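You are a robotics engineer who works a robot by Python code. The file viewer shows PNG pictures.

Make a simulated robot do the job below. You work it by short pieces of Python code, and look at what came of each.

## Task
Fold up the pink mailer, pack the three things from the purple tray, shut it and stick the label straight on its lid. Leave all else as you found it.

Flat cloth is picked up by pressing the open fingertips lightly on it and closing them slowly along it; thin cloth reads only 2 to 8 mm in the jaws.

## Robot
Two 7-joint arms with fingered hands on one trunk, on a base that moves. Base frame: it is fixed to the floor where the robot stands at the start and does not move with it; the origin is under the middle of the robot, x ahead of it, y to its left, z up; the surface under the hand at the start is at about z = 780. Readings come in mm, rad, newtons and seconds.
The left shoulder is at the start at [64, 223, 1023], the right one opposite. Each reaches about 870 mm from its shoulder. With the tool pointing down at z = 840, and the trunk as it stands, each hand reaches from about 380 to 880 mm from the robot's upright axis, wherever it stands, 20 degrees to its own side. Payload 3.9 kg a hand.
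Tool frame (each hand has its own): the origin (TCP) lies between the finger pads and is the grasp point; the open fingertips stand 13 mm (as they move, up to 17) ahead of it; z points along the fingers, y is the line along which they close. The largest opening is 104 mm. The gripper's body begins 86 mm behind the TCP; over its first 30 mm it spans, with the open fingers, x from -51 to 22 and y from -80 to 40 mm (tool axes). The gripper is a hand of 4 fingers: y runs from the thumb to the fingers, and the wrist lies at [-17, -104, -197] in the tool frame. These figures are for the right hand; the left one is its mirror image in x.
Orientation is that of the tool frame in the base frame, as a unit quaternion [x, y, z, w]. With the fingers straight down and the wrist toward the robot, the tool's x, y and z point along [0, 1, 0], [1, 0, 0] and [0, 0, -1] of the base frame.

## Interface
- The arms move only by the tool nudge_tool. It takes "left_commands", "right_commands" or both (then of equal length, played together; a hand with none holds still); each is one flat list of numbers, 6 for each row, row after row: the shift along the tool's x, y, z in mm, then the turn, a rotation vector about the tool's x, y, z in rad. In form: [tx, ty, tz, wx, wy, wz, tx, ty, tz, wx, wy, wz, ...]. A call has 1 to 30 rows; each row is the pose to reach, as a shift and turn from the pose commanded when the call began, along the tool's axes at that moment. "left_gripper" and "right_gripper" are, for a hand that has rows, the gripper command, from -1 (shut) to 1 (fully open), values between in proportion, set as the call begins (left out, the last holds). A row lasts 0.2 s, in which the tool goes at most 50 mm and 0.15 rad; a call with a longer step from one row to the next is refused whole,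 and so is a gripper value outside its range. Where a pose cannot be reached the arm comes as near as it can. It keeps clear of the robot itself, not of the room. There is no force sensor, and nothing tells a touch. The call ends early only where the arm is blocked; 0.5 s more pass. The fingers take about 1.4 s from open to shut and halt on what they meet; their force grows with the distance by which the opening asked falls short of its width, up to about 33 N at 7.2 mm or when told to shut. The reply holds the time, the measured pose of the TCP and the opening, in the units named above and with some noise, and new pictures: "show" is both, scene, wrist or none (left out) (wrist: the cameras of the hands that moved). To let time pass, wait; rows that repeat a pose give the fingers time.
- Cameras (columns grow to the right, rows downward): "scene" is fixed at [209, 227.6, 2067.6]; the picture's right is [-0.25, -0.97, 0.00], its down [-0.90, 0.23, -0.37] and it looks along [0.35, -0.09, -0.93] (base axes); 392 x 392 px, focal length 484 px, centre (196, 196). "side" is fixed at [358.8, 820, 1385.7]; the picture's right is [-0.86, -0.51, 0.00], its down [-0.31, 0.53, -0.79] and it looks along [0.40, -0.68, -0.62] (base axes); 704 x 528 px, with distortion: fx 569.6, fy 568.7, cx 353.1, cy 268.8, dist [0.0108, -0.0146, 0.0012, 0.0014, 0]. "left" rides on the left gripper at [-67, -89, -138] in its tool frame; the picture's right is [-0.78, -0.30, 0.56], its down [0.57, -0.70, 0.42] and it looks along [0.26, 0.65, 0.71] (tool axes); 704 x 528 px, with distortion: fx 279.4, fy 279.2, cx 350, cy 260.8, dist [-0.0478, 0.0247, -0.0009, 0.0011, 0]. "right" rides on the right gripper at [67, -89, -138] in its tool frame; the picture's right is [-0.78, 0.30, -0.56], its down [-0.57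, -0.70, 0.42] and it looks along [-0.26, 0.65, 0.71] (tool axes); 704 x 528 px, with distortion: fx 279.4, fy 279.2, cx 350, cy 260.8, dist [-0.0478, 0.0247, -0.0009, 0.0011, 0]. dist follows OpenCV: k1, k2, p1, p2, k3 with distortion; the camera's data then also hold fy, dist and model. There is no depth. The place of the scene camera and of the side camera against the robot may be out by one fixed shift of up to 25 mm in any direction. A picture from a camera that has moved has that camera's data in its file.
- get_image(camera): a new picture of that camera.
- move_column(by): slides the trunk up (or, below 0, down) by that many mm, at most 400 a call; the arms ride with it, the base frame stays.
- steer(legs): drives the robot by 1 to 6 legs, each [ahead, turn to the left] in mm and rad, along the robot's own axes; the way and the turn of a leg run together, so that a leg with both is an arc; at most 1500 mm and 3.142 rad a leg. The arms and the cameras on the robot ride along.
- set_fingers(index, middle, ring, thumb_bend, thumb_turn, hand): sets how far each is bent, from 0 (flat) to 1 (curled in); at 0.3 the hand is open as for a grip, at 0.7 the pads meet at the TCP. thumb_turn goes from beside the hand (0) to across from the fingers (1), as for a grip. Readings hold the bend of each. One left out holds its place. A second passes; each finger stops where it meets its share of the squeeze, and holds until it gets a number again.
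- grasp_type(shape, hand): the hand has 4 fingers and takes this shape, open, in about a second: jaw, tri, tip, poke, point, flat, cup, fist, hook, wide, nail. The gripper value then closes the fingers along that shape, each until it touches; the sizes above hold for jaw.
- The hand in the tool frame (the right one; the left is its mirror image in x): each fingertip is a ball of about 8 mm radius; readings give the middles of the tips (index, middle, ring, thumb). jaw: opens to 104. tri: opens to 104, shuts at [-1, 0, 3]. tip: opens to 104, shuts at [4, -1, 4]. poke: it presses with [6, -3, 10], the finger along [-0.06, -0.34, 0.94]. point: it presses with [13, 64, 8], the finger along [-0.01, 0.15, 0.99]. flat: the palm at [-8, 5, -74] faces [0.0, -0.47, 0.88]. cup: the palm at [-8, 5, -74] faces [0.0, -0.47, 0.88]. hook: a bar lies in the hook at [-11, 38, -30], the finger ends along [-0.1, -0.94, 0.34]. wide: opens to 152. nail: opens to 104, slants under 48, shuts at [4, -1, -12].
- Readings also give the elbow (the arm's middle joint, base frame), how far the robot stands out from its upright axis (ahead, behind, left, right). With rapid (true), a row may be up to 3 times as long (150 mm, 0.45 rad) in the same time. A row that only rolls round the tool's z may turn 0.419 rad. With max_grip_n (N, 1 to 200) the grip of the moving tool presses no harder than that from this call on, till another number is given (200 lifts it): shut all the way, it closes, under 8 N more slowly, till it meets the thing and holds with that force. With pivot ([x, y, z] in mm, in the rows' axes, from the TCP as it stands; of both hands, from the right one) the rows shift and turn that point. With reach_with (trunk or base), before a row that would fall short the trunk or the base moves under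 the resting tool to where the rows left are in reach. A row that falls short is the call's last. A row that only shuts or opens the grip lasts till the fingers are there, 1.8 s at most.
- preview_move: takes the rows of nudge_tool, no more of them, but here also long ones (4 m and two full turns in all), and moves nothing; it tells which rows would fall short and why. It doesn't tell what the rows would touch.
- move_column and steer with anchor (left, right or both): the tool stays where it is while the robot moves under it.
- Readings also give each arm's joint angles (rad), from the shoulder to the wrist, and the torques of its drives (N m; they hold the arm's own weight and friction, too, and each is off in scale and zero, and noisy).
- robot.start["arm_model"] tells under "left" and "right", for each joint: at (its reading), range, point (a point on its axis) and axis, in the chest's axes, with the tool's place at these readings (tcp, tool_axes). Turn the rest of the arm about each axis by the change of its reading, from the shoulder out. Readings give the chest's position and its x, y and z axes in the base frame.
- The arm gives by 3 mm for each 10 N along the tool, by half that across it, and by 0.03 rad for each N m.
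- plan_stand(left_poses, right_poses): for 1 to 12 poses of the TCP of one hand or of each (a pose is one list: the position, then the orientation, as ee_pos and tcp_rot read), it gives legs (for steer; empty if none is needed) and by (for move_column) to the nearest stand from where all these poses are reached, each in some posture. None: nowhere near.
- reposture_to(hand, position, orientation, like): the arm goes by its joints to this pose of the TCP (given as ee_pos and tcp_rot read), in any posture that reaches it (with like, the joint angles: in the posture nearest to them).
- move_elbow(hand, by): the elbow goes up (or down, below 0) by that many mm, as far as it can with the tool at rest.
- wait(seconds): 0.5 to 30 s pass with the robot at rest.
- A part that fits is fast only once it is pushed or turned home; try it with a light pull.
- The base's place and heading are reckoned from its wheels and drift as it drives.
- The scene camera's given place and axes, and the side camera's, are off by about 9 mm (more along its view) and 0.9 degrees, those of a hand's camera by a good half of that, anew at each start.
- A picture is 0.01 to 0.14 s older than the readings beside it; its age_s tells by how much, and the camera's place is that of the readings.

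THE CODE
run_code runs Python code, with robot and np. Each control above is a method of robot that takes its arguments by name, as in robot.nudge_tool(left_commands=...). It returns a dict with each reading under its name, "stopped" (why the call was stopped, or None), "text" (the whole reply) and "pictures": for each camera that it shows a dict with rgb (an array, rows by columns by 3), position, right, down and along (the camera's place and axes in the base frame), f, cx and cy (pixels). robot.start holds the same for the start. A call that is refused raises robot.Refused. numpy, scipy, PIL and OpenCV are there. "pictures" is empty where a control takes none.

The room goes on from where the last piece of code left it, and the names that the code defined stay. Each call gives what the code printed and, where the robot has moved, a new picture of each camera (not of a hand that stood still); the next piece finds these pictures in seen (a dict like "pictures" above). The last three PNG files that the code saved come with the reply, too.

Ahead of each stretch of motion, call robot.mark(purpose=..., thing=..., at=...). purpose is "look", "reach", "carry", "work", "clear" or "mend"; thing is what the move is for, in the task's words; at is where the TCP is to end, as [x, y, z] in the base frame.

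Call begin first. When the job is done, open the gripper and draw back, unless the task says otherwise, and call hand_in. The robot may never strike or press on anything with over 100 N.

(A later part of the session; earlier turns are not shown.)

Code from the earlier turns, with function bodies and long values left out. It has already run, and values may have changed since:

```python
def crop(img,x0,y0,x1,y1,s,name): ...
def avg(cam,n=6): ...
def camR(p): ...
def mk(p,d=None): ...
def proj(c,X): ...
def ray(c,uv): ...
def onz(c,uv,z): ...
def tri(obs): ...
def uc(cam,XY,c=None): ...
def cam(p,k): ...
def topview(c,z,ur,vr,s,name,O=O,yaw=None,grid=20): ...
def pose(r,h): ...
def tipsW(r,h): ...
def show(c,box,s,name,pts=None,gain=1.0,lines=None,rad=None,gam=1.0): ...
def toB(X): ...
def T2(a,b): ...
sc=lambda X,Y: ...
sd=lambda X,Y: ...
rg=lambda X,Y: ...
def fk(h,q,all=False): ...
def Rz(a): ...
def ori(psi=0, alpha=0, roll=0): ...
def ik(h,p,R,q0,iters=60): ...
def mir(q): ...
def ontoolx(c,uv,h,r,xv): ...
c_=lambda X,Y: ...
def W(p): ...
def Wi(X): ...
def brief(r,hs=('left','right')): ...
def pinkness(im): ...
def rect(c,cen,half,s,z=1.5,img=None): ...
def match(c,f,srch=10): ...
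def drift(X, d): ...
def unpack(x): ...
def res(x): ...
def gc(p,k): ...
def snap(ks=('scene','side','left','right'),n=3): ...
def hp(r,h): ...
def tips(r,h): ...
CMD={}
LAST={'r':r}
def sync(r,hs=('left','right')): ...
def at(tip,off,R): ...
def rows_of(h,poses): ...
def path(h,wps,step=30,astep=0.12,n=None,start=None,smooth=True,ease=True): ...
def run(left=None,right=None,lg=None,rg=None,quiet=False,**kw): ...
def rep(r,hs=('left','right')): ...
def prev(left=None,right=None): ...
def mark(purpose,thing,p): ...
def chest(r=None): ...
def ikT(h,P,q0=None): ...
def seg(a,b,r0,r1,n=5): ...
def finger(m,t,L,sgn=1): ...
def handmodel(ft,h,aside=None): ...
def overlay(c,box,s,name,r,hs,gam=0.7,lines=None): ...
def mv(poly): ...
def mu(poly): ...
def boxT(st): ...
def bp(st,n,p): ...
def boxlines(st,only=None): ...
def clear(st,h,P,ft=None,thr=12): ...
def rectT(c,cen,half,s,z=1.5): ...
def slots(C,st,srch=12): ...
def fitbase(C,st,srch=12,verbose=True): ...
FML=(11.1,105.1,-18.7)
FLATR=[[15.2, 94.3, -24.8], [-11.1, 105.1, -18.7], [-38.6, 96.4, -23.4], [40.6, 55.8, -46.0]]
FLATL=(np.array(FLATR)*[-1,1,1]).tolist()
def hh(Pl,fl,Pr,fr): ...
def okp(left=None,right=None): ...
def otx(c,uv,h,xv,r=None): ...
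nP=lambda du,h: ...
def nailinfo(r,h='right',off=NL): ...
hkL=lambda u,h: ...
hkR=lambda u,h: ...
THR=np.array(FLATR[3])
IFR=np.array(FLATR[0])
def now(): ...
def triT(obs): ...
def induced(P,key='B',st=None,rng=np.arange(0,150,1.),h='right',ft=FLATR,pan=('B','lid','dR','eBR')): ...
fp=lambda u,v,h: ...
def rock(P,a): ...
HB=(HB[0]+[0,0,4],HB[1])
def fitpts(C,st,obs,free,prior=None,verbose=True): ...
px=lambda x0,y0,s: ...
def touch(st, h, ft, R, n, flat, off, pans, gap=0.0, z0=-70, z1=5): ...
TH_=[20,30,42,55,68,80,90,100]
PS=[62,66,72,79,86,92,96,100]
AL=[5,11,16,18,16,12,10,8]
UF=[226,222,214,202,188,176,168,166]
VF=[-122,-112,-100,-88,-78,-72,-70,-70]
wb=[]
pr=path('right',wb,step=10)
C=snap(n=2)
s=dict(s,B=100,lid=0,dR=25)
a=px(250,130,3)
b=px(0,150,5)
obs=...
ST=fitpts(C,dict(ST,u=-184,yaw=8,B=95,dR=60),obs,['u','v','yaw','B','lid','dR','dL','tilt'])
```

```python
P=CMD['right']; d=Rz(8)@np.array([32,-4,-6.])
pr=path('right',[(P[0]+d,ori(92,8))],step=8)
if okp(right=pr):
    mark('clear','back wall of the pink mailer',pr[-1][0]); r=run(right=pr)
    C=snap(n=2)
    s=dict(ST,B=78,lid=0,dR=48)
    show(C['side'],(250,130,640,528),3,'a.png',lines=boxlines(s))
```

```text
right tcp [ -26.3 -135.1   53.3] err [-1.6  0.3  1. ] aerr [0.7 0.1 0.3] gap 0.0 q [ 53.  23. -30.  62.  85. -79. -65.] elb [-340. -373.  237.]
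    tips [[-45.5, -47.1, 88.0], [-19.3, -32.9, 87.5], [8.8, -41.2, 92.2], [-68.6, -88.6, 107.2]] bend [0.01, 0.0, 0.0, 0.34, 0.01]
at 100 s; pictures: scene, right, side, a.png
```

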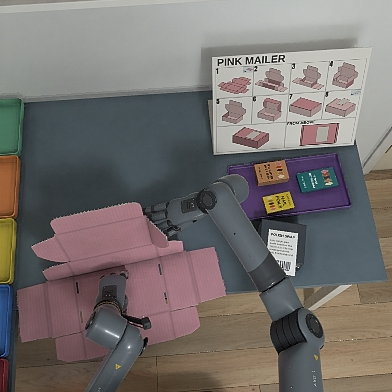

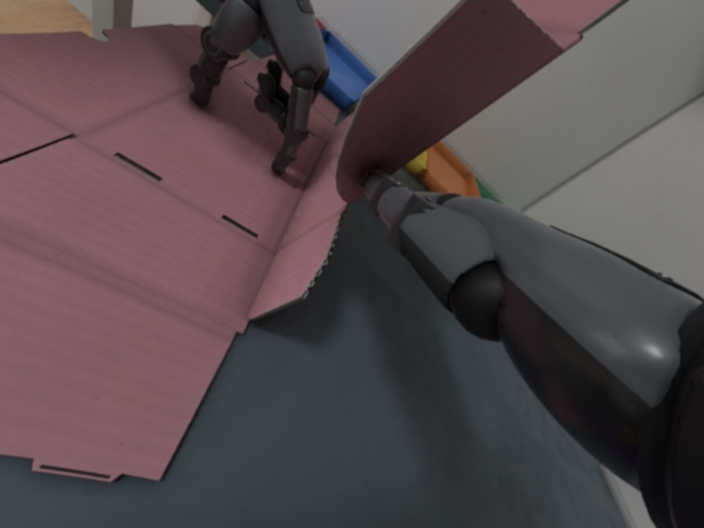

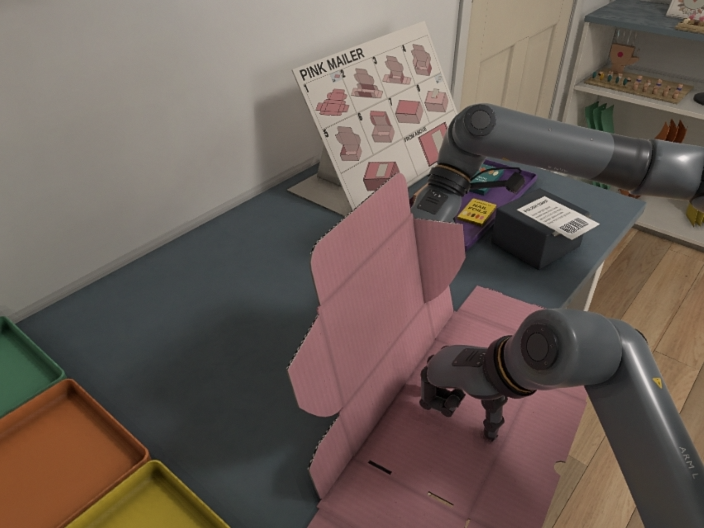

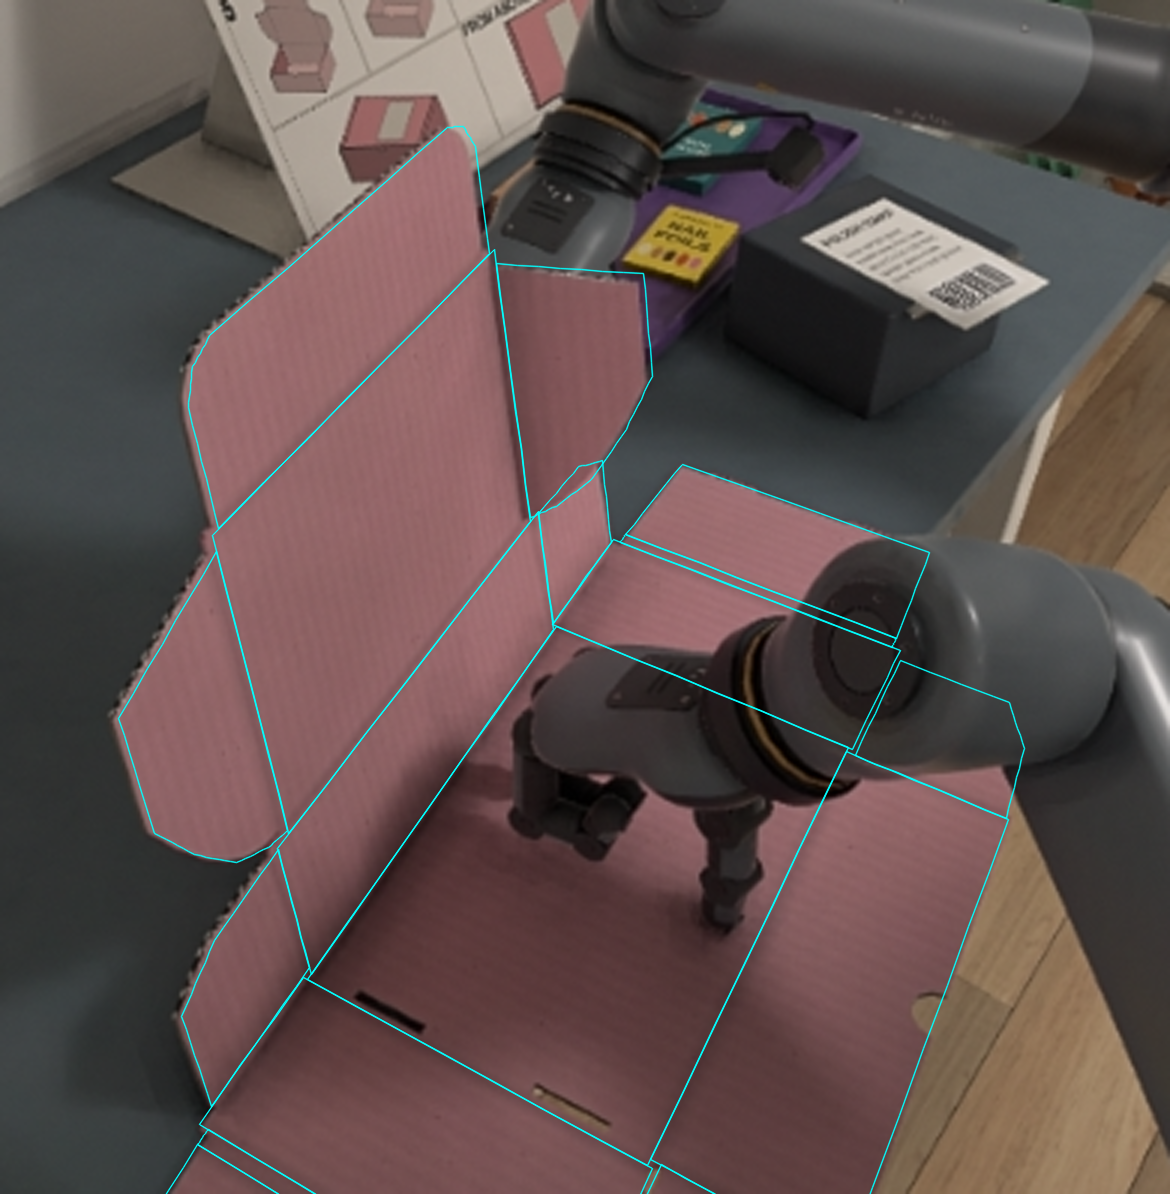

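```python
a=px(250,130,3)
obs=[('side','dR',(263,-171.5),a(640,282)),('side','dR',(210,-171.5),a(647,383)),('side','dL',(263,171.5),a(116,718)),('side','eBL',(130,185.5),a(179,1017)),('side','lid',(292,107),a(208,537))]
s=fitpts(C,s,obs,['B','lid','dR'])
print(clear(s,'right',hp(r,'right'),None,25),r['right_joint torques'])
show(C['right'],(250,80,500,300),5,'b.png',tips(r,'right'),lines=boxlines(s),gam=0.6)
```

```text
{'B': 75.4, 'lid': 3.3, 'dR': 52.6} res [1.3 1.2 0.7 1.3 0.8]
{'lid': (12.2, 't10', 'in'), 'dR': (5.1, 't10', 'out')} [18.58, 2.0, 7.44, 4.51, 0.57, 0.17, -0.08]
at 100 s; pictures: b.png
```

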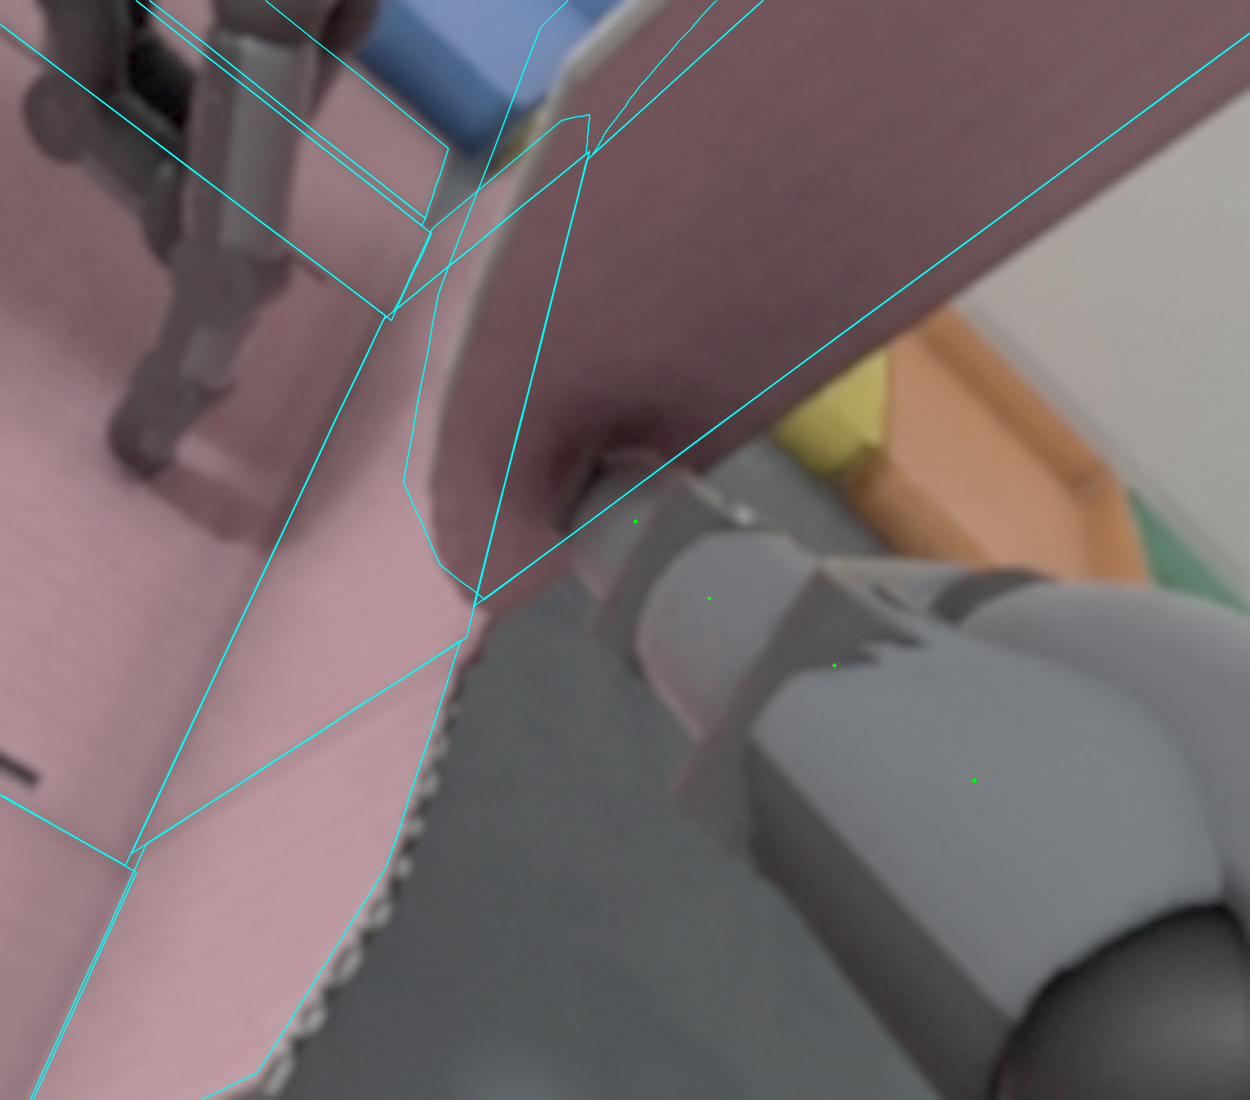

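```python
P=CMD['right']; d=Rz(8)@np.array([26,-8,-30.])
Pn=(P[0]+d,ori(80,14))
print(clear(dict(s,B=52,dR=35),'right',Pn,FLATR,15))
pr=path('right',[Pn],step=8)
if okp(right=pr):
    mark('clear','back wall of the pink mailer',pr[-1][0]); r=run(right=pr)
    C=snap(n=2)
    s=dict(ST,B=62,lid=0,dR=38)
    show(C['side'],(220,130,640,528),3,'a.png',lines=boxlines(s))
    show(C['right'],(250,80,500,300),5,'b.png',tips(r,'right'),gam=0.6)
```

```text
{'dR': (6.9, 't10', 'out')}
right tcp [   1.2 -140.    22.9] err [-1.  -0.3  0.6] aerr [-0.1  0.1  0.1] gap 0.0 q [ 50.  21. -27.  57.  84. -68. -63.] elb [-349. -369.  222.]
    tips [[-0.1, -54.2, 64.1], [29.1, -44.9, 66.1], [54.7, -59.4, 70.0], [-32.0, -90.9, 82.2]] bend [0.01, 0.0, 0.0, 0.32, 0.0]
at 102 s; pictures: scene, right, left, side, a.png, b.png
```

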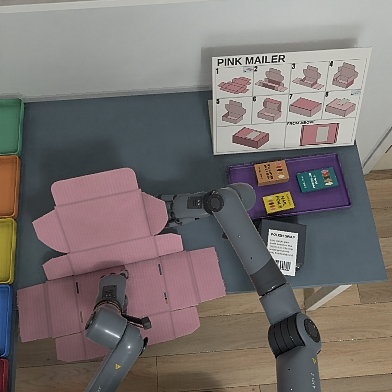

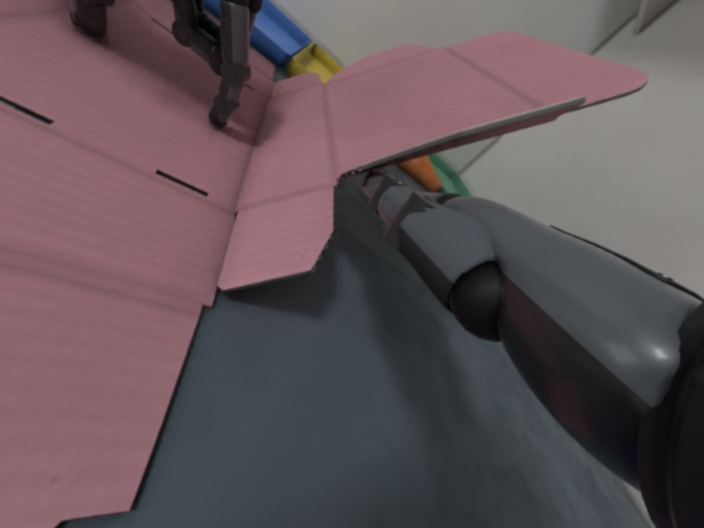

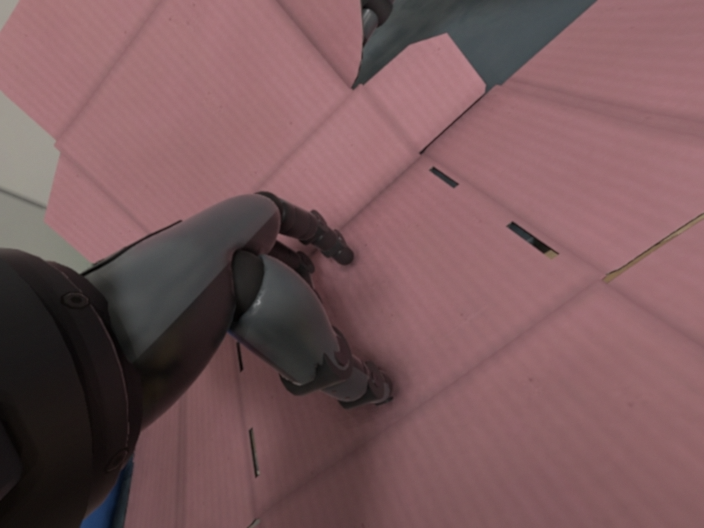

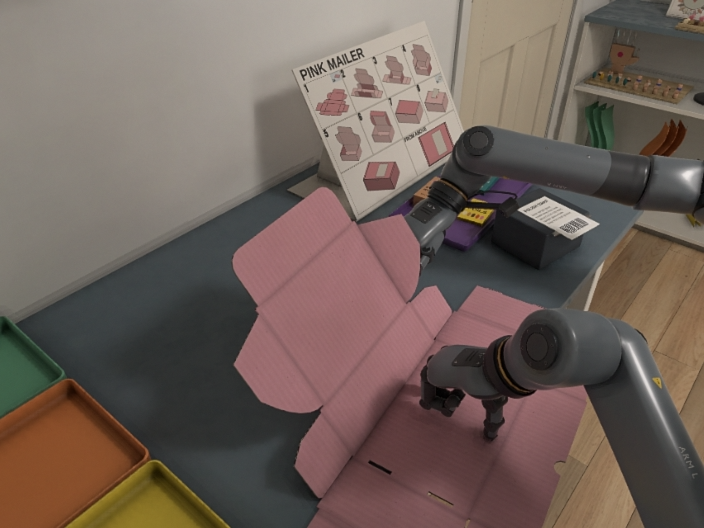

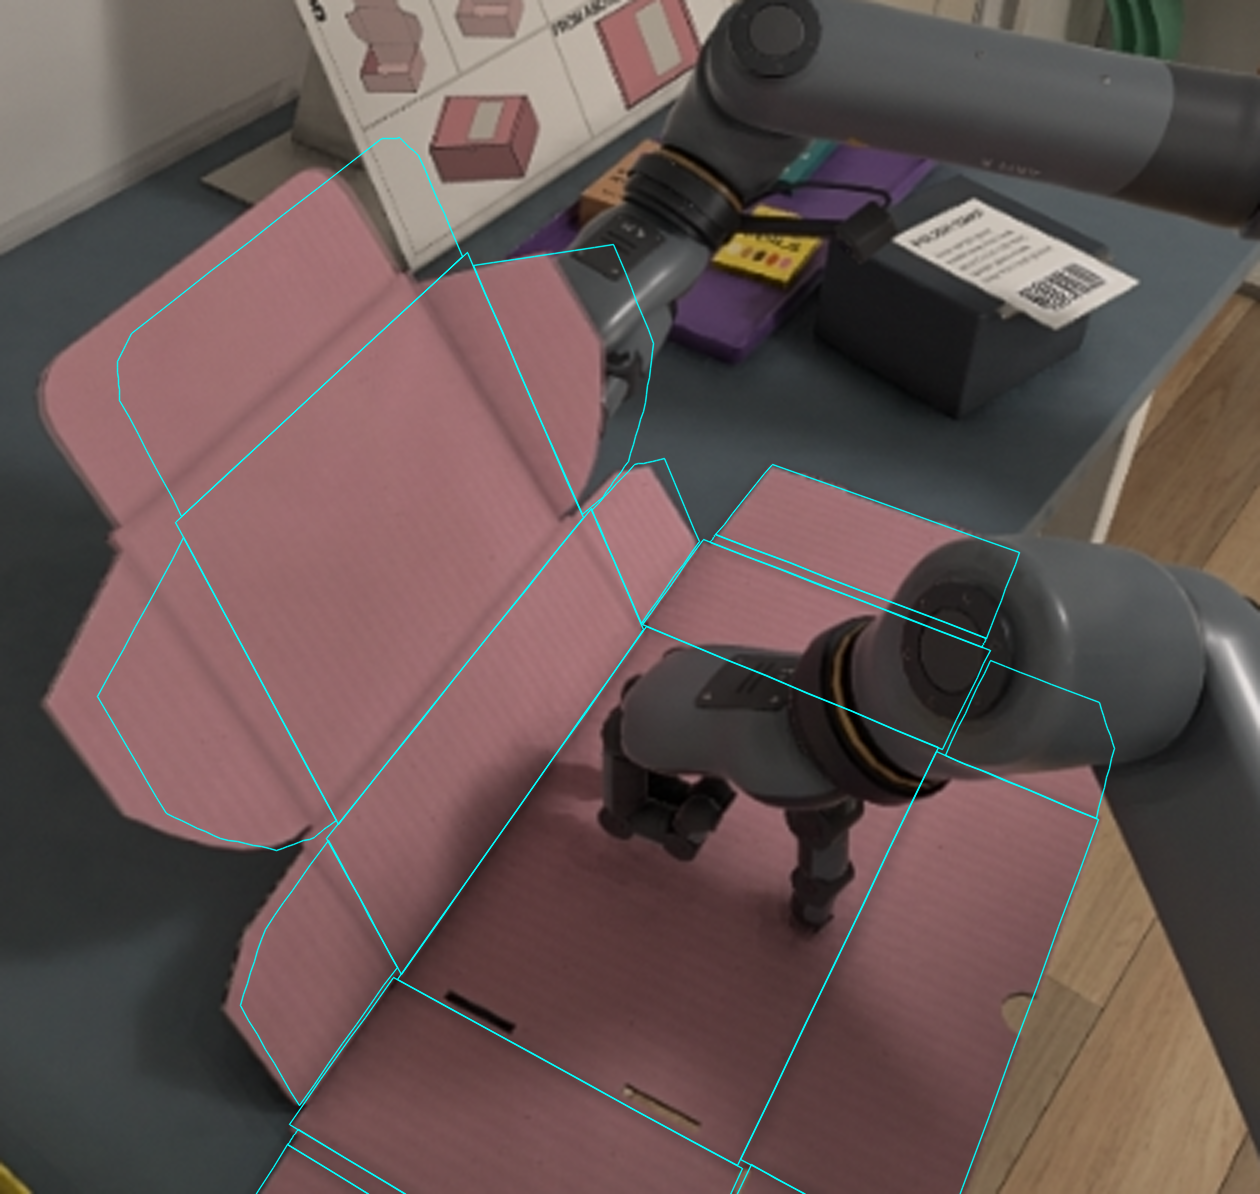

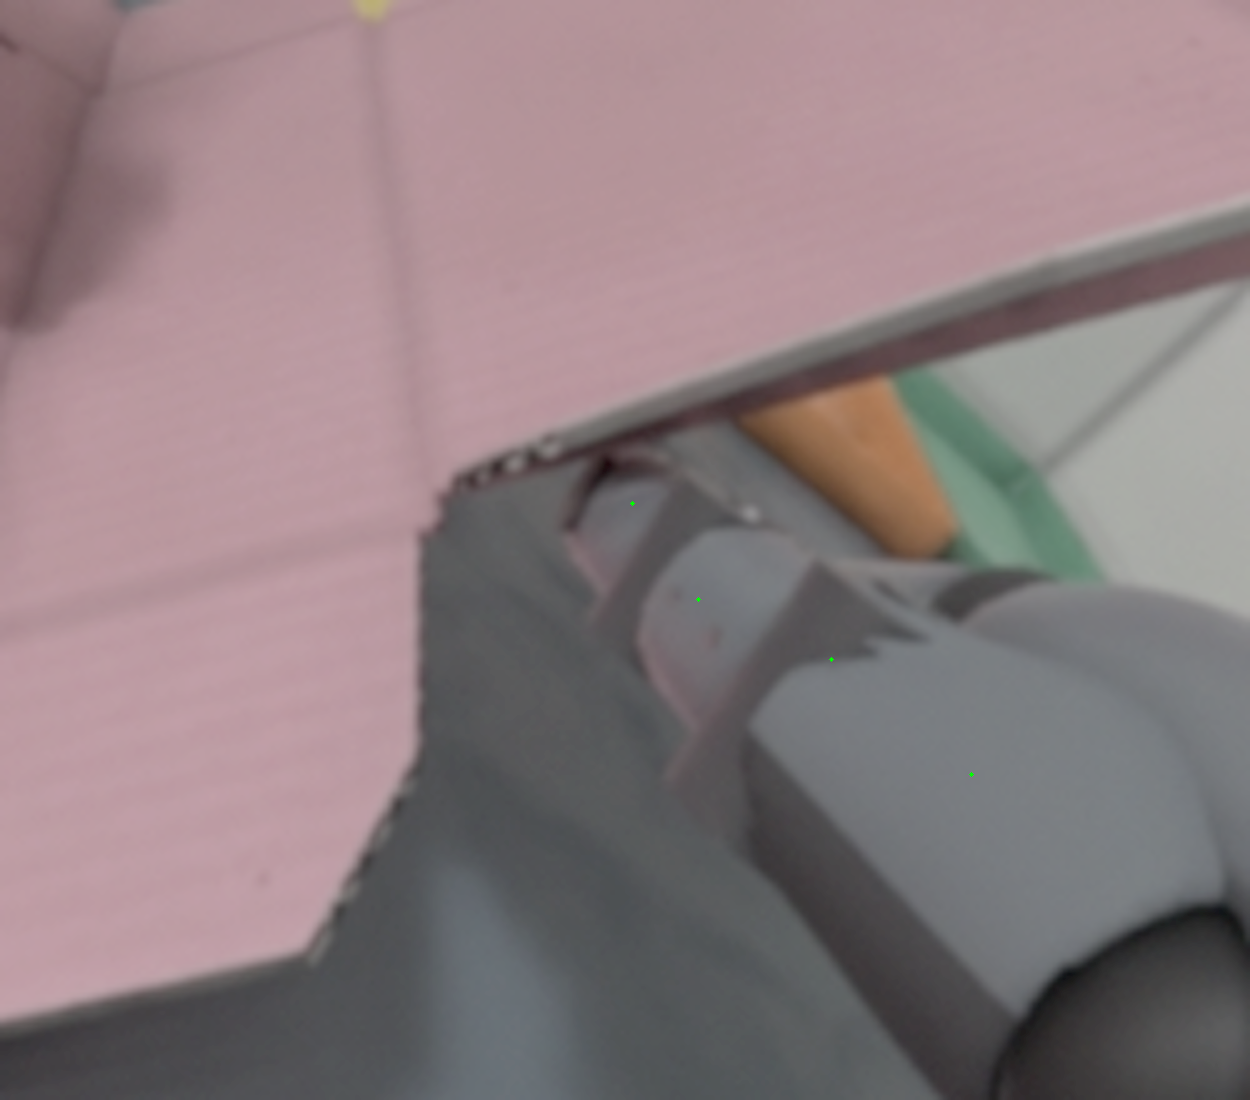

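```python
a=px(220,130,3)
obs=[('side','dR',(263,-171.5),a(553,257)),('side','dR',(210,-171.5),a(603,347)),('side','dL',(263,171.5),a(45,703)),('side','eBL',(130,185.5),a(222,1005)),('side','lid',(292,107),a(110,538)),('side','eBR',(130,-185.5),a(650,464)),('right','dR',(263,-171.5),(583,99)),('right','eBR',(130,-185.5),(312,271))]
s=fitpts(C,s,obs,['B','lid','dR'])
print(clear(s,'right',hp(r,'right'),None,25),r['right_joint torques'])
```

```text
{'B': 48.4, 'lid': 5.2, 'dR': 30.9} res [3.6 2.3 1.1 1.6 1.6 1.9 7.2 2.8]
{'B': (24.0, 't10', 'in'), 'eBR': (19.3, 't10', 'in'), 'lid': (17.4, 'i9', 'out'), 'dR': (-1.2, 't10', 'out')} [19.63, 3.17, 7.86, 4.84, 0.56, 0.24, -0.12]
at 102 s; pictures: none, as the robot has not moved
```

```python
P=CMD['right']
pr=path('right',[(P[0]+[14,-18,-22],ori(74,10)),(P[0]+[16,-75,-26],ori(66,6))],step=10)
print([clear(dict(s,B=30,dR=15),'right',p_,FLATR,10) for p_ in pr[-4:]])
if okp(right=pr):
    mark('clear','back wall of the pink mailer',pr[-1][0]); r=run(right=pr)
    C=snap(n=2)
    show(C['side'],(190,130,640,528),3,'a.png',lines=boxlines(s))
```

```text
[{}, {}, {}, {}]
right tcp [  17.3 -214.2   -4.4] err [-0.9  0.5 -0.7] aerr [ 0.2 -0.1  0.2] gap 0.0 q [ 46.  26. -29.  61.  75. -63. -51.] elb [-361. -397.  213.]
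    tips [[38.6, -126.3, 25.2], [69.1, -124.2, 25.4], [90.8, -143.8, 30.6], [0.9, -150.7, 48.7]] bend [0.01, 0.0, 0.0, 0.7, 0.01]
at 105 s; pictures: scene, right, side, a.png
```

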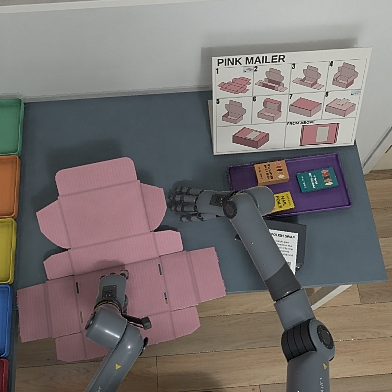

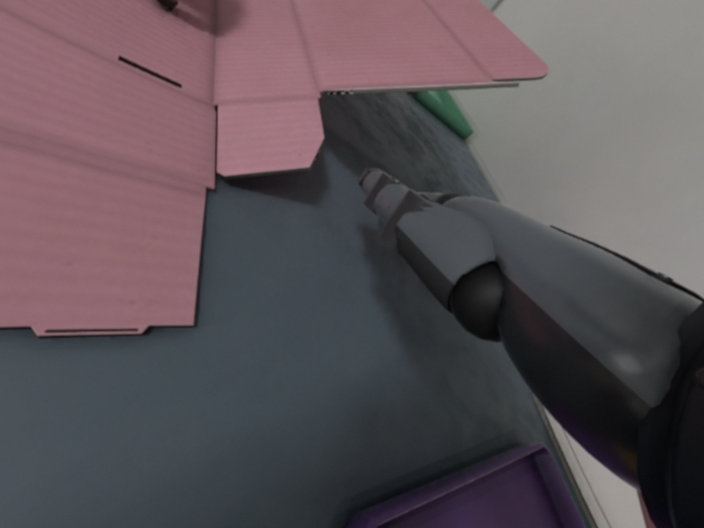

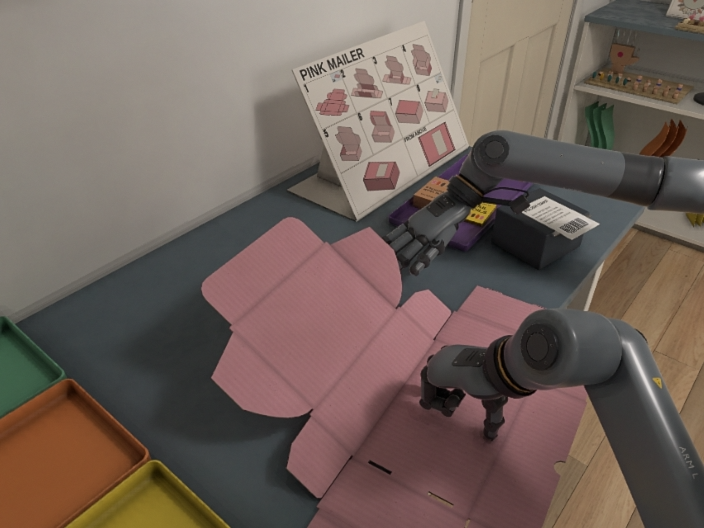

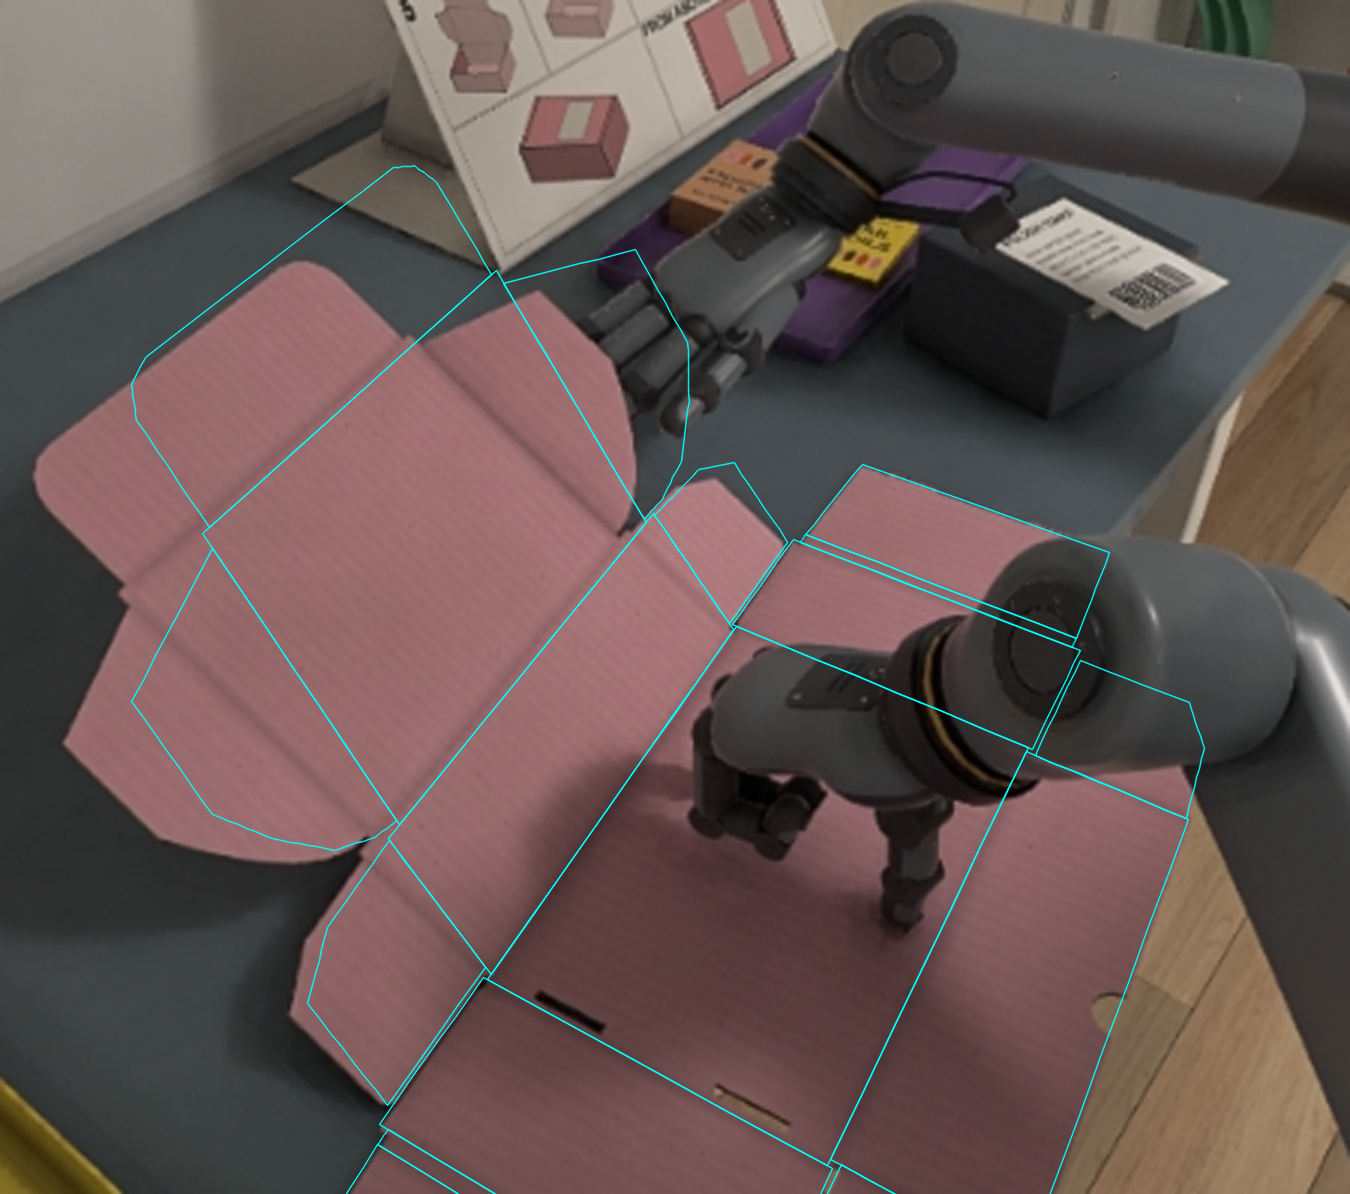

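```python
a=px(190,130,3)
obs=[('side','dR',(263,-171.5),a(540,292)),('side','dL',(263,171.5),a(64,743)),('side','eBL',(130,185.5),a(291,1014)),('side','lid',(292,107),a(120,593)),('side','lid',(292,-107),a(411,335)),('side','eBR',(130,-185.5),a(715,479)),('right','dR',(263,-171.5),(517,84)),('right','eBR',(130,-185.5),(309,168)),('side','B',(147,115),a(360,856))]
ST=fitpts(C,dict(s,tilt=0),obs,['B','lid','dR'])
print(clear(ST,'right',hp(r,'right'),None,35))
```

```text
{'B': 32.5, 'lid': 0.3, 'dR': 28.7} res [1.  0.1 1.6 0.7 0.8 0.9 1.5 1.7 1.9]
{'eBR': (30.3, 't10', 'out'), 'table': (17.2, 'i11')}
at 105 s; pictures: none, as the robot has not moved
```

```python
Y0=ST['yaw']
RH=ori(Y0-18,16); hold=bp(ST,'base',(32,8)); hold[2]=0
PH=at(hold+[0,0,9],FML,RH)
q,e,ea,J,mg=ikT('left',PH,LAST['r']['left_joint angles']); print(np.degrees(q).round(),round(e),J[3],J[5])
for t in (140,148,153,158): print(t,clear(dict(ST,B=t),'left',PH,FLATL,6))
TH_=[34,45,60,75,90,105,120,135,150,163,175]
PS=[72,76,82,88,94,97,97,97,97,95,92]; AL=[16,18,18,16,14,12,10,10,10,8,4]; UF=[182,178,172,168,165,165,165,165,165,165,165]
wb=[]
for t,ps,al,uf in zip(TH_,PS,AL,UF):
    s=dict(ST,B=t,lid=2,dR=29 if t<160 else 0)
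    P=touch(s,'right',FLATR,ori(ps+Y0,al),'lid',(uf,-82),THR,('lid','dR','B','eBR')); wb.append(P)
    q,e,ea,J,mg=ikT('right',P,LAST['r']['right_joint angles'])
    print(t,P[0],clear(s,'right',P,FLATR,7),'ik',round(e),np.degrees(q[3]).round(),'wrist',J[5].round(),'elb',J[3].round(),hh(PH,FLATL,P,FLATR))
```

```text
[-21.  31. -38. 124. -24. -45.  45.] 0 [-692.5  260.5  127.3] [-395.1   84.6  122.3]
140 {'base': (-0.6, 'm11', 'in'), 'table': (1.0, 'm11')}
148 {'base': (-0.6, 'm11', 'in'), 'B': (5.1, 'r11', 'in'), 'tuck': (-6.9, 'wrist', 'in'), 'table': (1.0, 'm11')}
153 {'base': (-0.6, 'm11', 'in'), 'B': (1.4, 'r11', 'in'), 'lid': (-8.1, 'flange', 'in'), 'tuck': (-27.4, 'wrist', 'in'), 'table': (1.0, 'm11')}
158 {'base': (-0.6, 'm11', 'in'), 'B': (-3.2, 'r8', 'in'), 'lid': (-22.6, 'flange', 'in'), 'tuck': (-48.8, 'wrist', 'out'), 'dL': (0.4, 'flange', 'in'), 'table': (1.0, 'm11')}
34 [ 40.5 -79.  -17.3] {'lid': (1.8, 't6', 'out'), 'dR': (0.0, 't4', 'out')} ik 25 26.0 wrist [   7. -231.  144.] elb [-320. -286.  265.] (158, 'm11', 't10')
45 [ 28.9 -76.6  -0.2] {'lid': (0.1, 't7', 'out'), 'dR': (0.0, 't4', 'out')} ik 18 29.0 wrist [  11. -235.  156.] elb [-320. -293.  264.] (150, 'm11', 't10')
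60 [  9.3 -76.   16.7] {'lid': (0.0, 't7', 'out'), 'dR': (0.0, 't7', 'out')} ik 10 32.0 wrist [  16. -236.  173.] elb [-319. -299.  265.] (139, 'm11', 't10')
75 [-13.3 -77.5  29.1] {'lid': (0.0, 't7', 'out'), 'dR': (0.0, 't7', 'out')} ik 0 32.0 wrist [  20. -229.  189.] elb [-316. -298.  273.] (120, 'm11', 'i11')
90 [-37.7 -78.7  34. ] {'lid': (0.0, 't8', 'out'), 'dR': (0.2, 't7', 'out')} ik 0 45.0 wrist [  10. -221.  199.] elb [-322. -323.  258.] (96, 'm11', 'i11')
105 [-59.4 -81.5  34.5] {'lid': (0.0, 't10', 'out'), 'dR': (3.7, 't7', 'out')} ik 0 56.0 wrist [  -6. -215.  205.] elb [-331. -347.  245.] (79, 'm11', 'i11')
120 [-81.5 -86.7  29. ] {'lid': (0.0, 't10', 'out'), 'dR': (5.8, 't8', 'out')} ik 0 67.0 wrist [ -29. -214.  204.] elb [-344. -372.  231.] (60, 'i11', 'i11')
135 [-101.5  -89.6   16.1] {'B': (3.6, 'i11', 'out'), 'lid': (0.0, 't10', 'out'), 'dR': (6.9, 't8', 'out')} ik 0 73.0 wrist [ -49. -217.  192.] elb [-357. -388.  217.] (40, 'i11', 'i11')
150 [-116.2  -91.7    1.1] {'B': (0.0, 'i11', 'out'), 'lid': (1.9, 'i11', 'out')} ik 0 77.0 wrist [ -64. -219.  177.] elb [-368. -396.  206.] (23, 'i11', 'i11')
163 [-125.8  -96.6   -9.1] {'B': (0.0, 'i11', 'out'), 'lid': (2.3, 'i11', 'out')} ik 0 81.0 wrist [ -80. -220.  171.] elb [-378. -406.  199.] (15, 'i11', 'i11')
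175 [-133.8 -103.7  -12.9] {'base': (3.5, 'm11', 'in'), 'B': (0.0, 'm11', 'out'), 'lid': (4.7, 'i11', 'out'), 'table': (5.1, 'm11')} ik 0 87.0 wrist [ -96. -217.  176.] elb [-386. -418.  197.] (11, 'i11', 'm11')
at 105 s; pictures: none, as the robot has not moved
```

```python
mark('reach','floor of the pink mailer',PH[0])
Pu=(np.array([-262,34,32.]),ori(Y0-10,8))
r=run(left=path('left',[(CMD['left'][0]+[0,0,16],CMD['left'][1]),Pu],step=18),quiet=True)
r=robot.grasp_type(shape='flat',hand='left')
r=robot.steer(legs=[[40,0]],anchor='both'); print(r['stopped'],r['robot x, y, heading']); LAST['r']=r; rep(r)
```

```text
None [24.5, 298.5, -0.156]
left tcp [-262.8   36.6   32.8] err [-0.8  2.6  0.8] aerr [0.1 0.2 0.2] gap 0.0 q [-25.  24. -41. 141. -26. -71.  39.] elb [-680.  223.  119.]
    tips [[-172.0, 16.5, 69.3], [-159.7, 44.3, 66.3], [-168.2, 73.5, 69.8], [-214.9, -5.0, 86.8]] bend [0.0, 0.0, 0.0, 0.33, 0.0]
right tcp [  17.  -214.    -4.2] err [-1.2  0.7 -0.5] aerr [ 0.2 -0.1  0.2] gap 0.0 q [ 37.  32. -29.  77.  73. -63. -43.] elb [-356. -431.  191.]
    tips [[38.2, -126.1, 25.4], [68.8, -124.0, 25.6], [90.4, -143.6, 30.8], [0.5, -150.5, 48.9]] bend [0.01, 0.0, 0.0, 0.7, 0.01]
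at 109 s; pictures: scene, left, side
```

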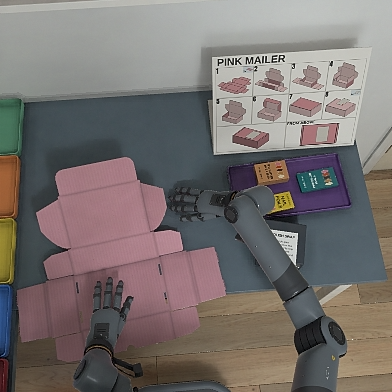

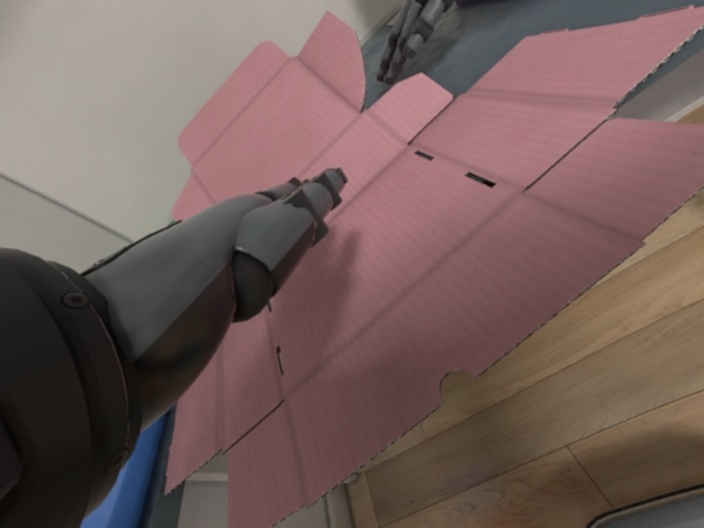

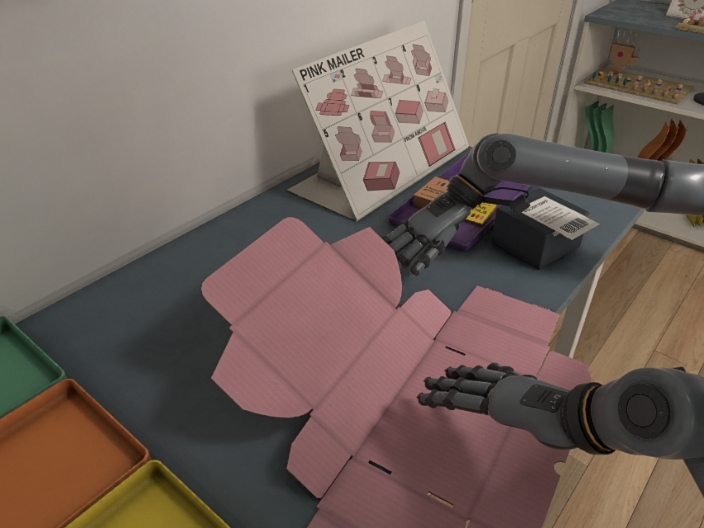

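```python
pl=path('left',[at(hold+[-2,0,24],FML,RH),at(hold+[0,0,12],FML,RH)],step=12)+[at(hold+[0,0,h],FML,RH) for h in (8,4,2)]
s=dict(ST,B=145,lid=2)
P145=touch(s,'right',FLATR,ori(97+Y0,10),'lid',(165,-82),THR,('lid','dR','B','eBR'))
Pi=(wb[0][0]+[0,-55,-4],ori(72,13)); print(clear(ST,'right',Pi,FLATR,12))
pr=path('right',[Pi]+wb[:8]+[P145],step=13)
print(len(pr))
if okp(left=pl) and okp(left=[pl[-1]],right=pr):
    r=run(left=pl)
    mark('work','back wall of the pink mailer',P145[0]); r=run(right=pr)
    C=snap(n=2)
    show(C['side'],(290,200,704,528),3,'a.png',lines=boxlines(s))
```

```text
{}
30
left tcp [-244.6   44.3  -40.9] err [1.  2.4 4. ] aerr [-0.  -0.6 -0. ] gap 0.0 q [-31.  28. -36. 127. -29. -40.  43.] elb [-703.  244.  140.]
    tips [[-163.1, 13.0, 9.6], [-147.7, 39.2, 10.6], [-153.0, 67.8, 10.5], [-211.8, -2.2, 19.9]] bend [0.0, 0.0, 0.0, 0.33, 0.0]
right tcp [-110.2  -92.6    9.4] err [ 2.1 -1.5  3.9] aerr [ 0.8  1.  -0.4] gap 0.0 q [ 36.  26. -34.  88.  85. -80. -62.] elb [-358. -402.  174.]
    tips [[-147.9, -11.6, 49.6], [-124.7, 7.4, 47.6], [-95.4, 5.2, 51.6], [-160.7, -57.6, 67.2]] bend [0.0, 0.0, 0.0, 0.7, 0.0]
at 118 s; pictures: scene, right, left, side, a.png
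```

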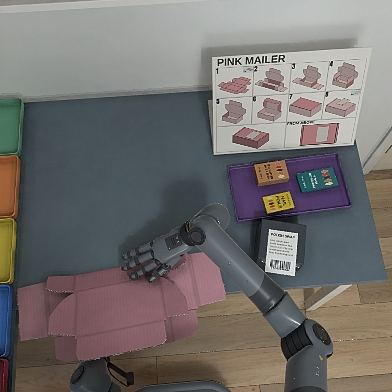

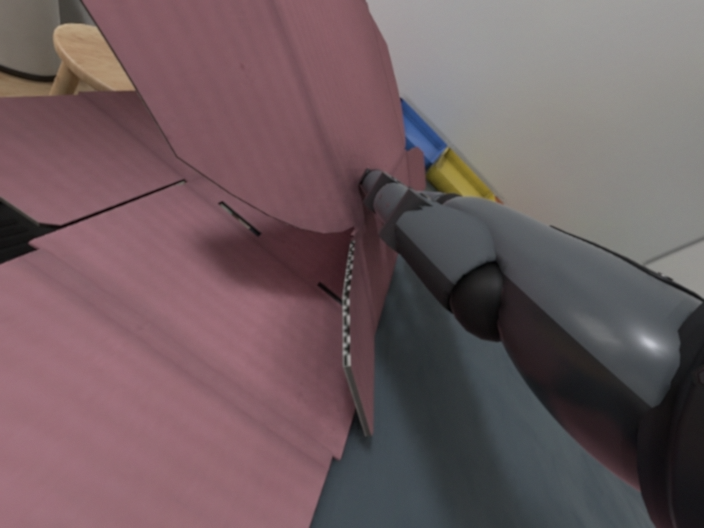

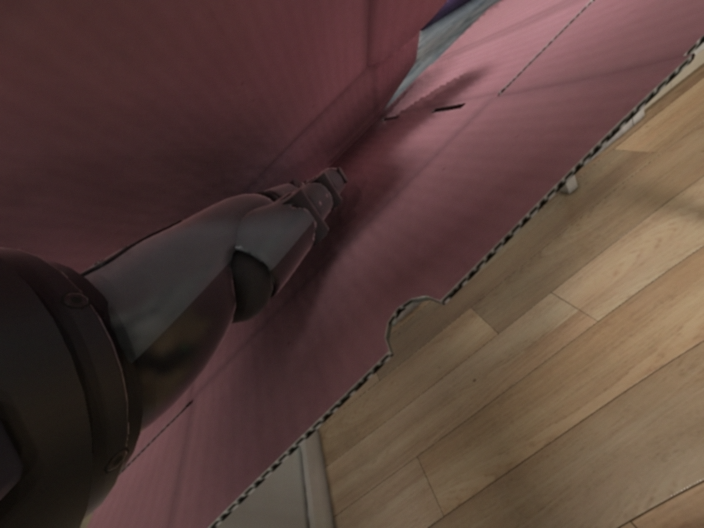

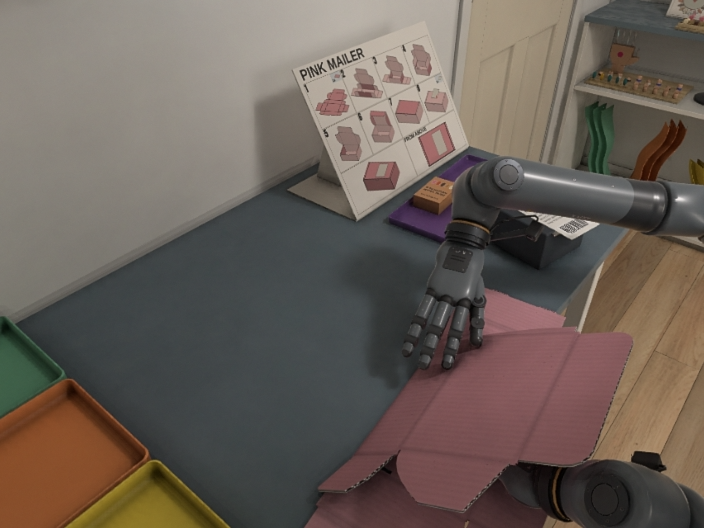

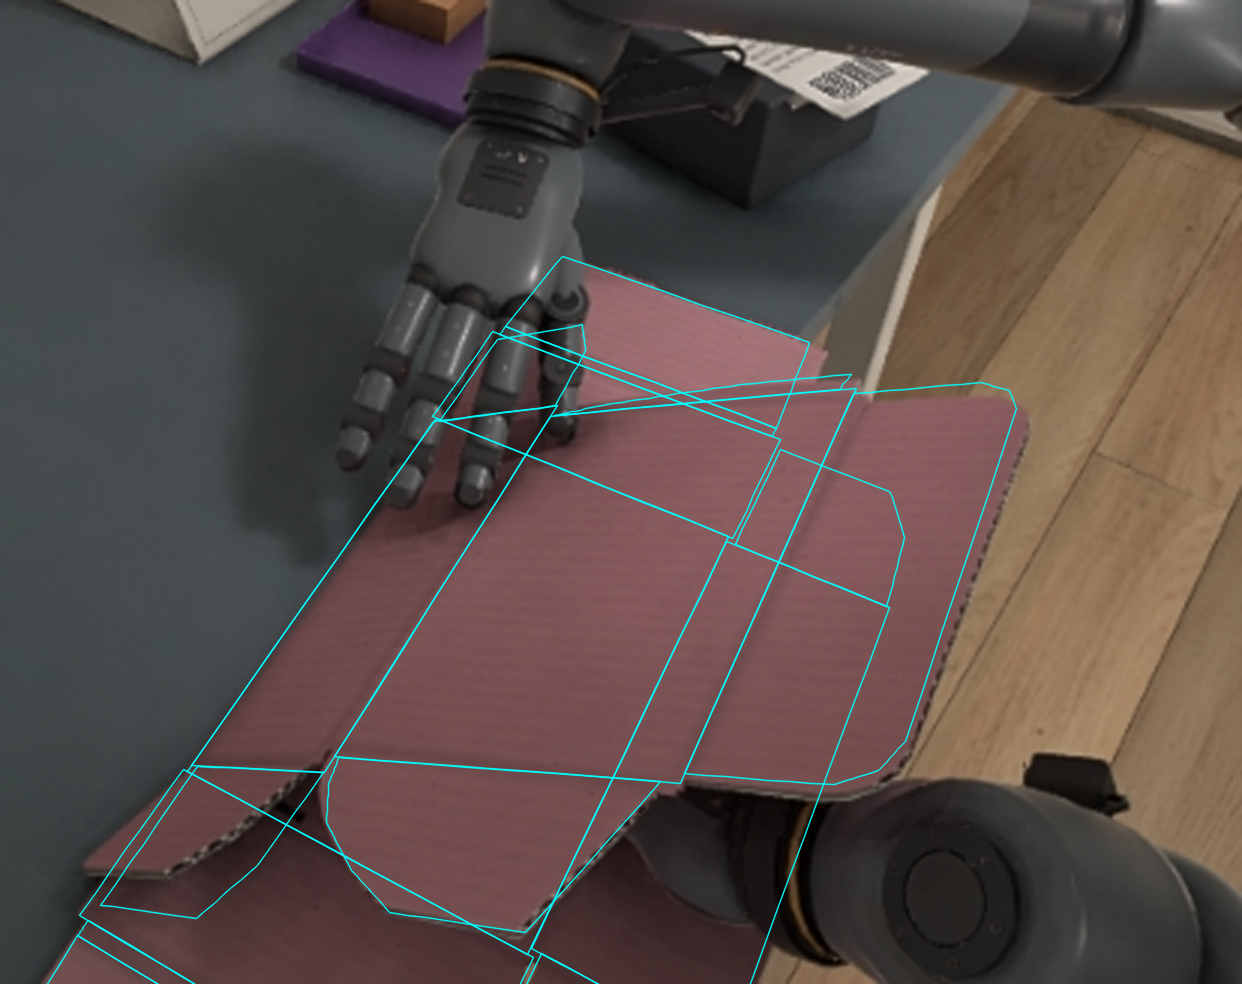

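```python
a=px(290,200,3)
s=fitpts(C,s,[('side','eBL',(78,185.5),a(84,870)),('side','eBL',(130,185.5),a(168,872)),('side','dL',(263,171.5),a(522,934)),('side','dL',(210,171.5),a(392,914)),('side','iR',(-68.5,-270),a(827,352)),('side','iR',(68.5,-270),a(585,262)),('side','lid',(292,-107),a(858,392))],['B','lid','eBL','u','v','yaw'],prior=dict(v=5,u=5,yaw=2))
r=robot.wait(seconds=2)
pr=path('right',wb[7:1:-1]+[(wb[2][0]+[8,-10,-10],wb[2][1])],step=18)
mark('clear','back wall of the pink mailer',pr[-1][0]); r=run(right=pr)
C=snap(n=2); s2=fitbase(C,s,8); s2=dict(s2,B=75,lid=0)
show(C['side'],(220,130,640,528),3,'a.png',lines=boxlines(s2))
```

```text
{'B': 140.3, 'lid': 7.3, 'eBL': -15.3, 'u': -185.8, 'v': 25.2, 'yaw': 7.4} res [0.7 0.7 0.6 1.9 0.2 2.3 3.1]
right tcp [ 15.1 -87.4   7.3] err [-2.2 -1.3  0.6] aerr [0.1 0.1 0.1] gap 96.0 q [ 52.  15. -27.  50.  89. -72. -74.] elb [-304. -338.  225.]
    tips [[-2.7, -3.9, 61.0], [25.8, 7.6, 57.7], [53.6, -2.3, 60.8], [-25.6, -48.2, 69.9]] bend [0.0, 0.0, 0.0, 0.71, 0.0]
base [-183.   25.    7.] [('scene', [-0.4, -0.4]), ('scene', [0.2, -0.1]), ('side', [0.1, 0.1]), ('side', [0.7, 0.4]), ('left', [-5.4, 1.9]), ('right', [0.7, -2.1])]
at 123 s; pictures: scene, right, left, side, a.png
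```

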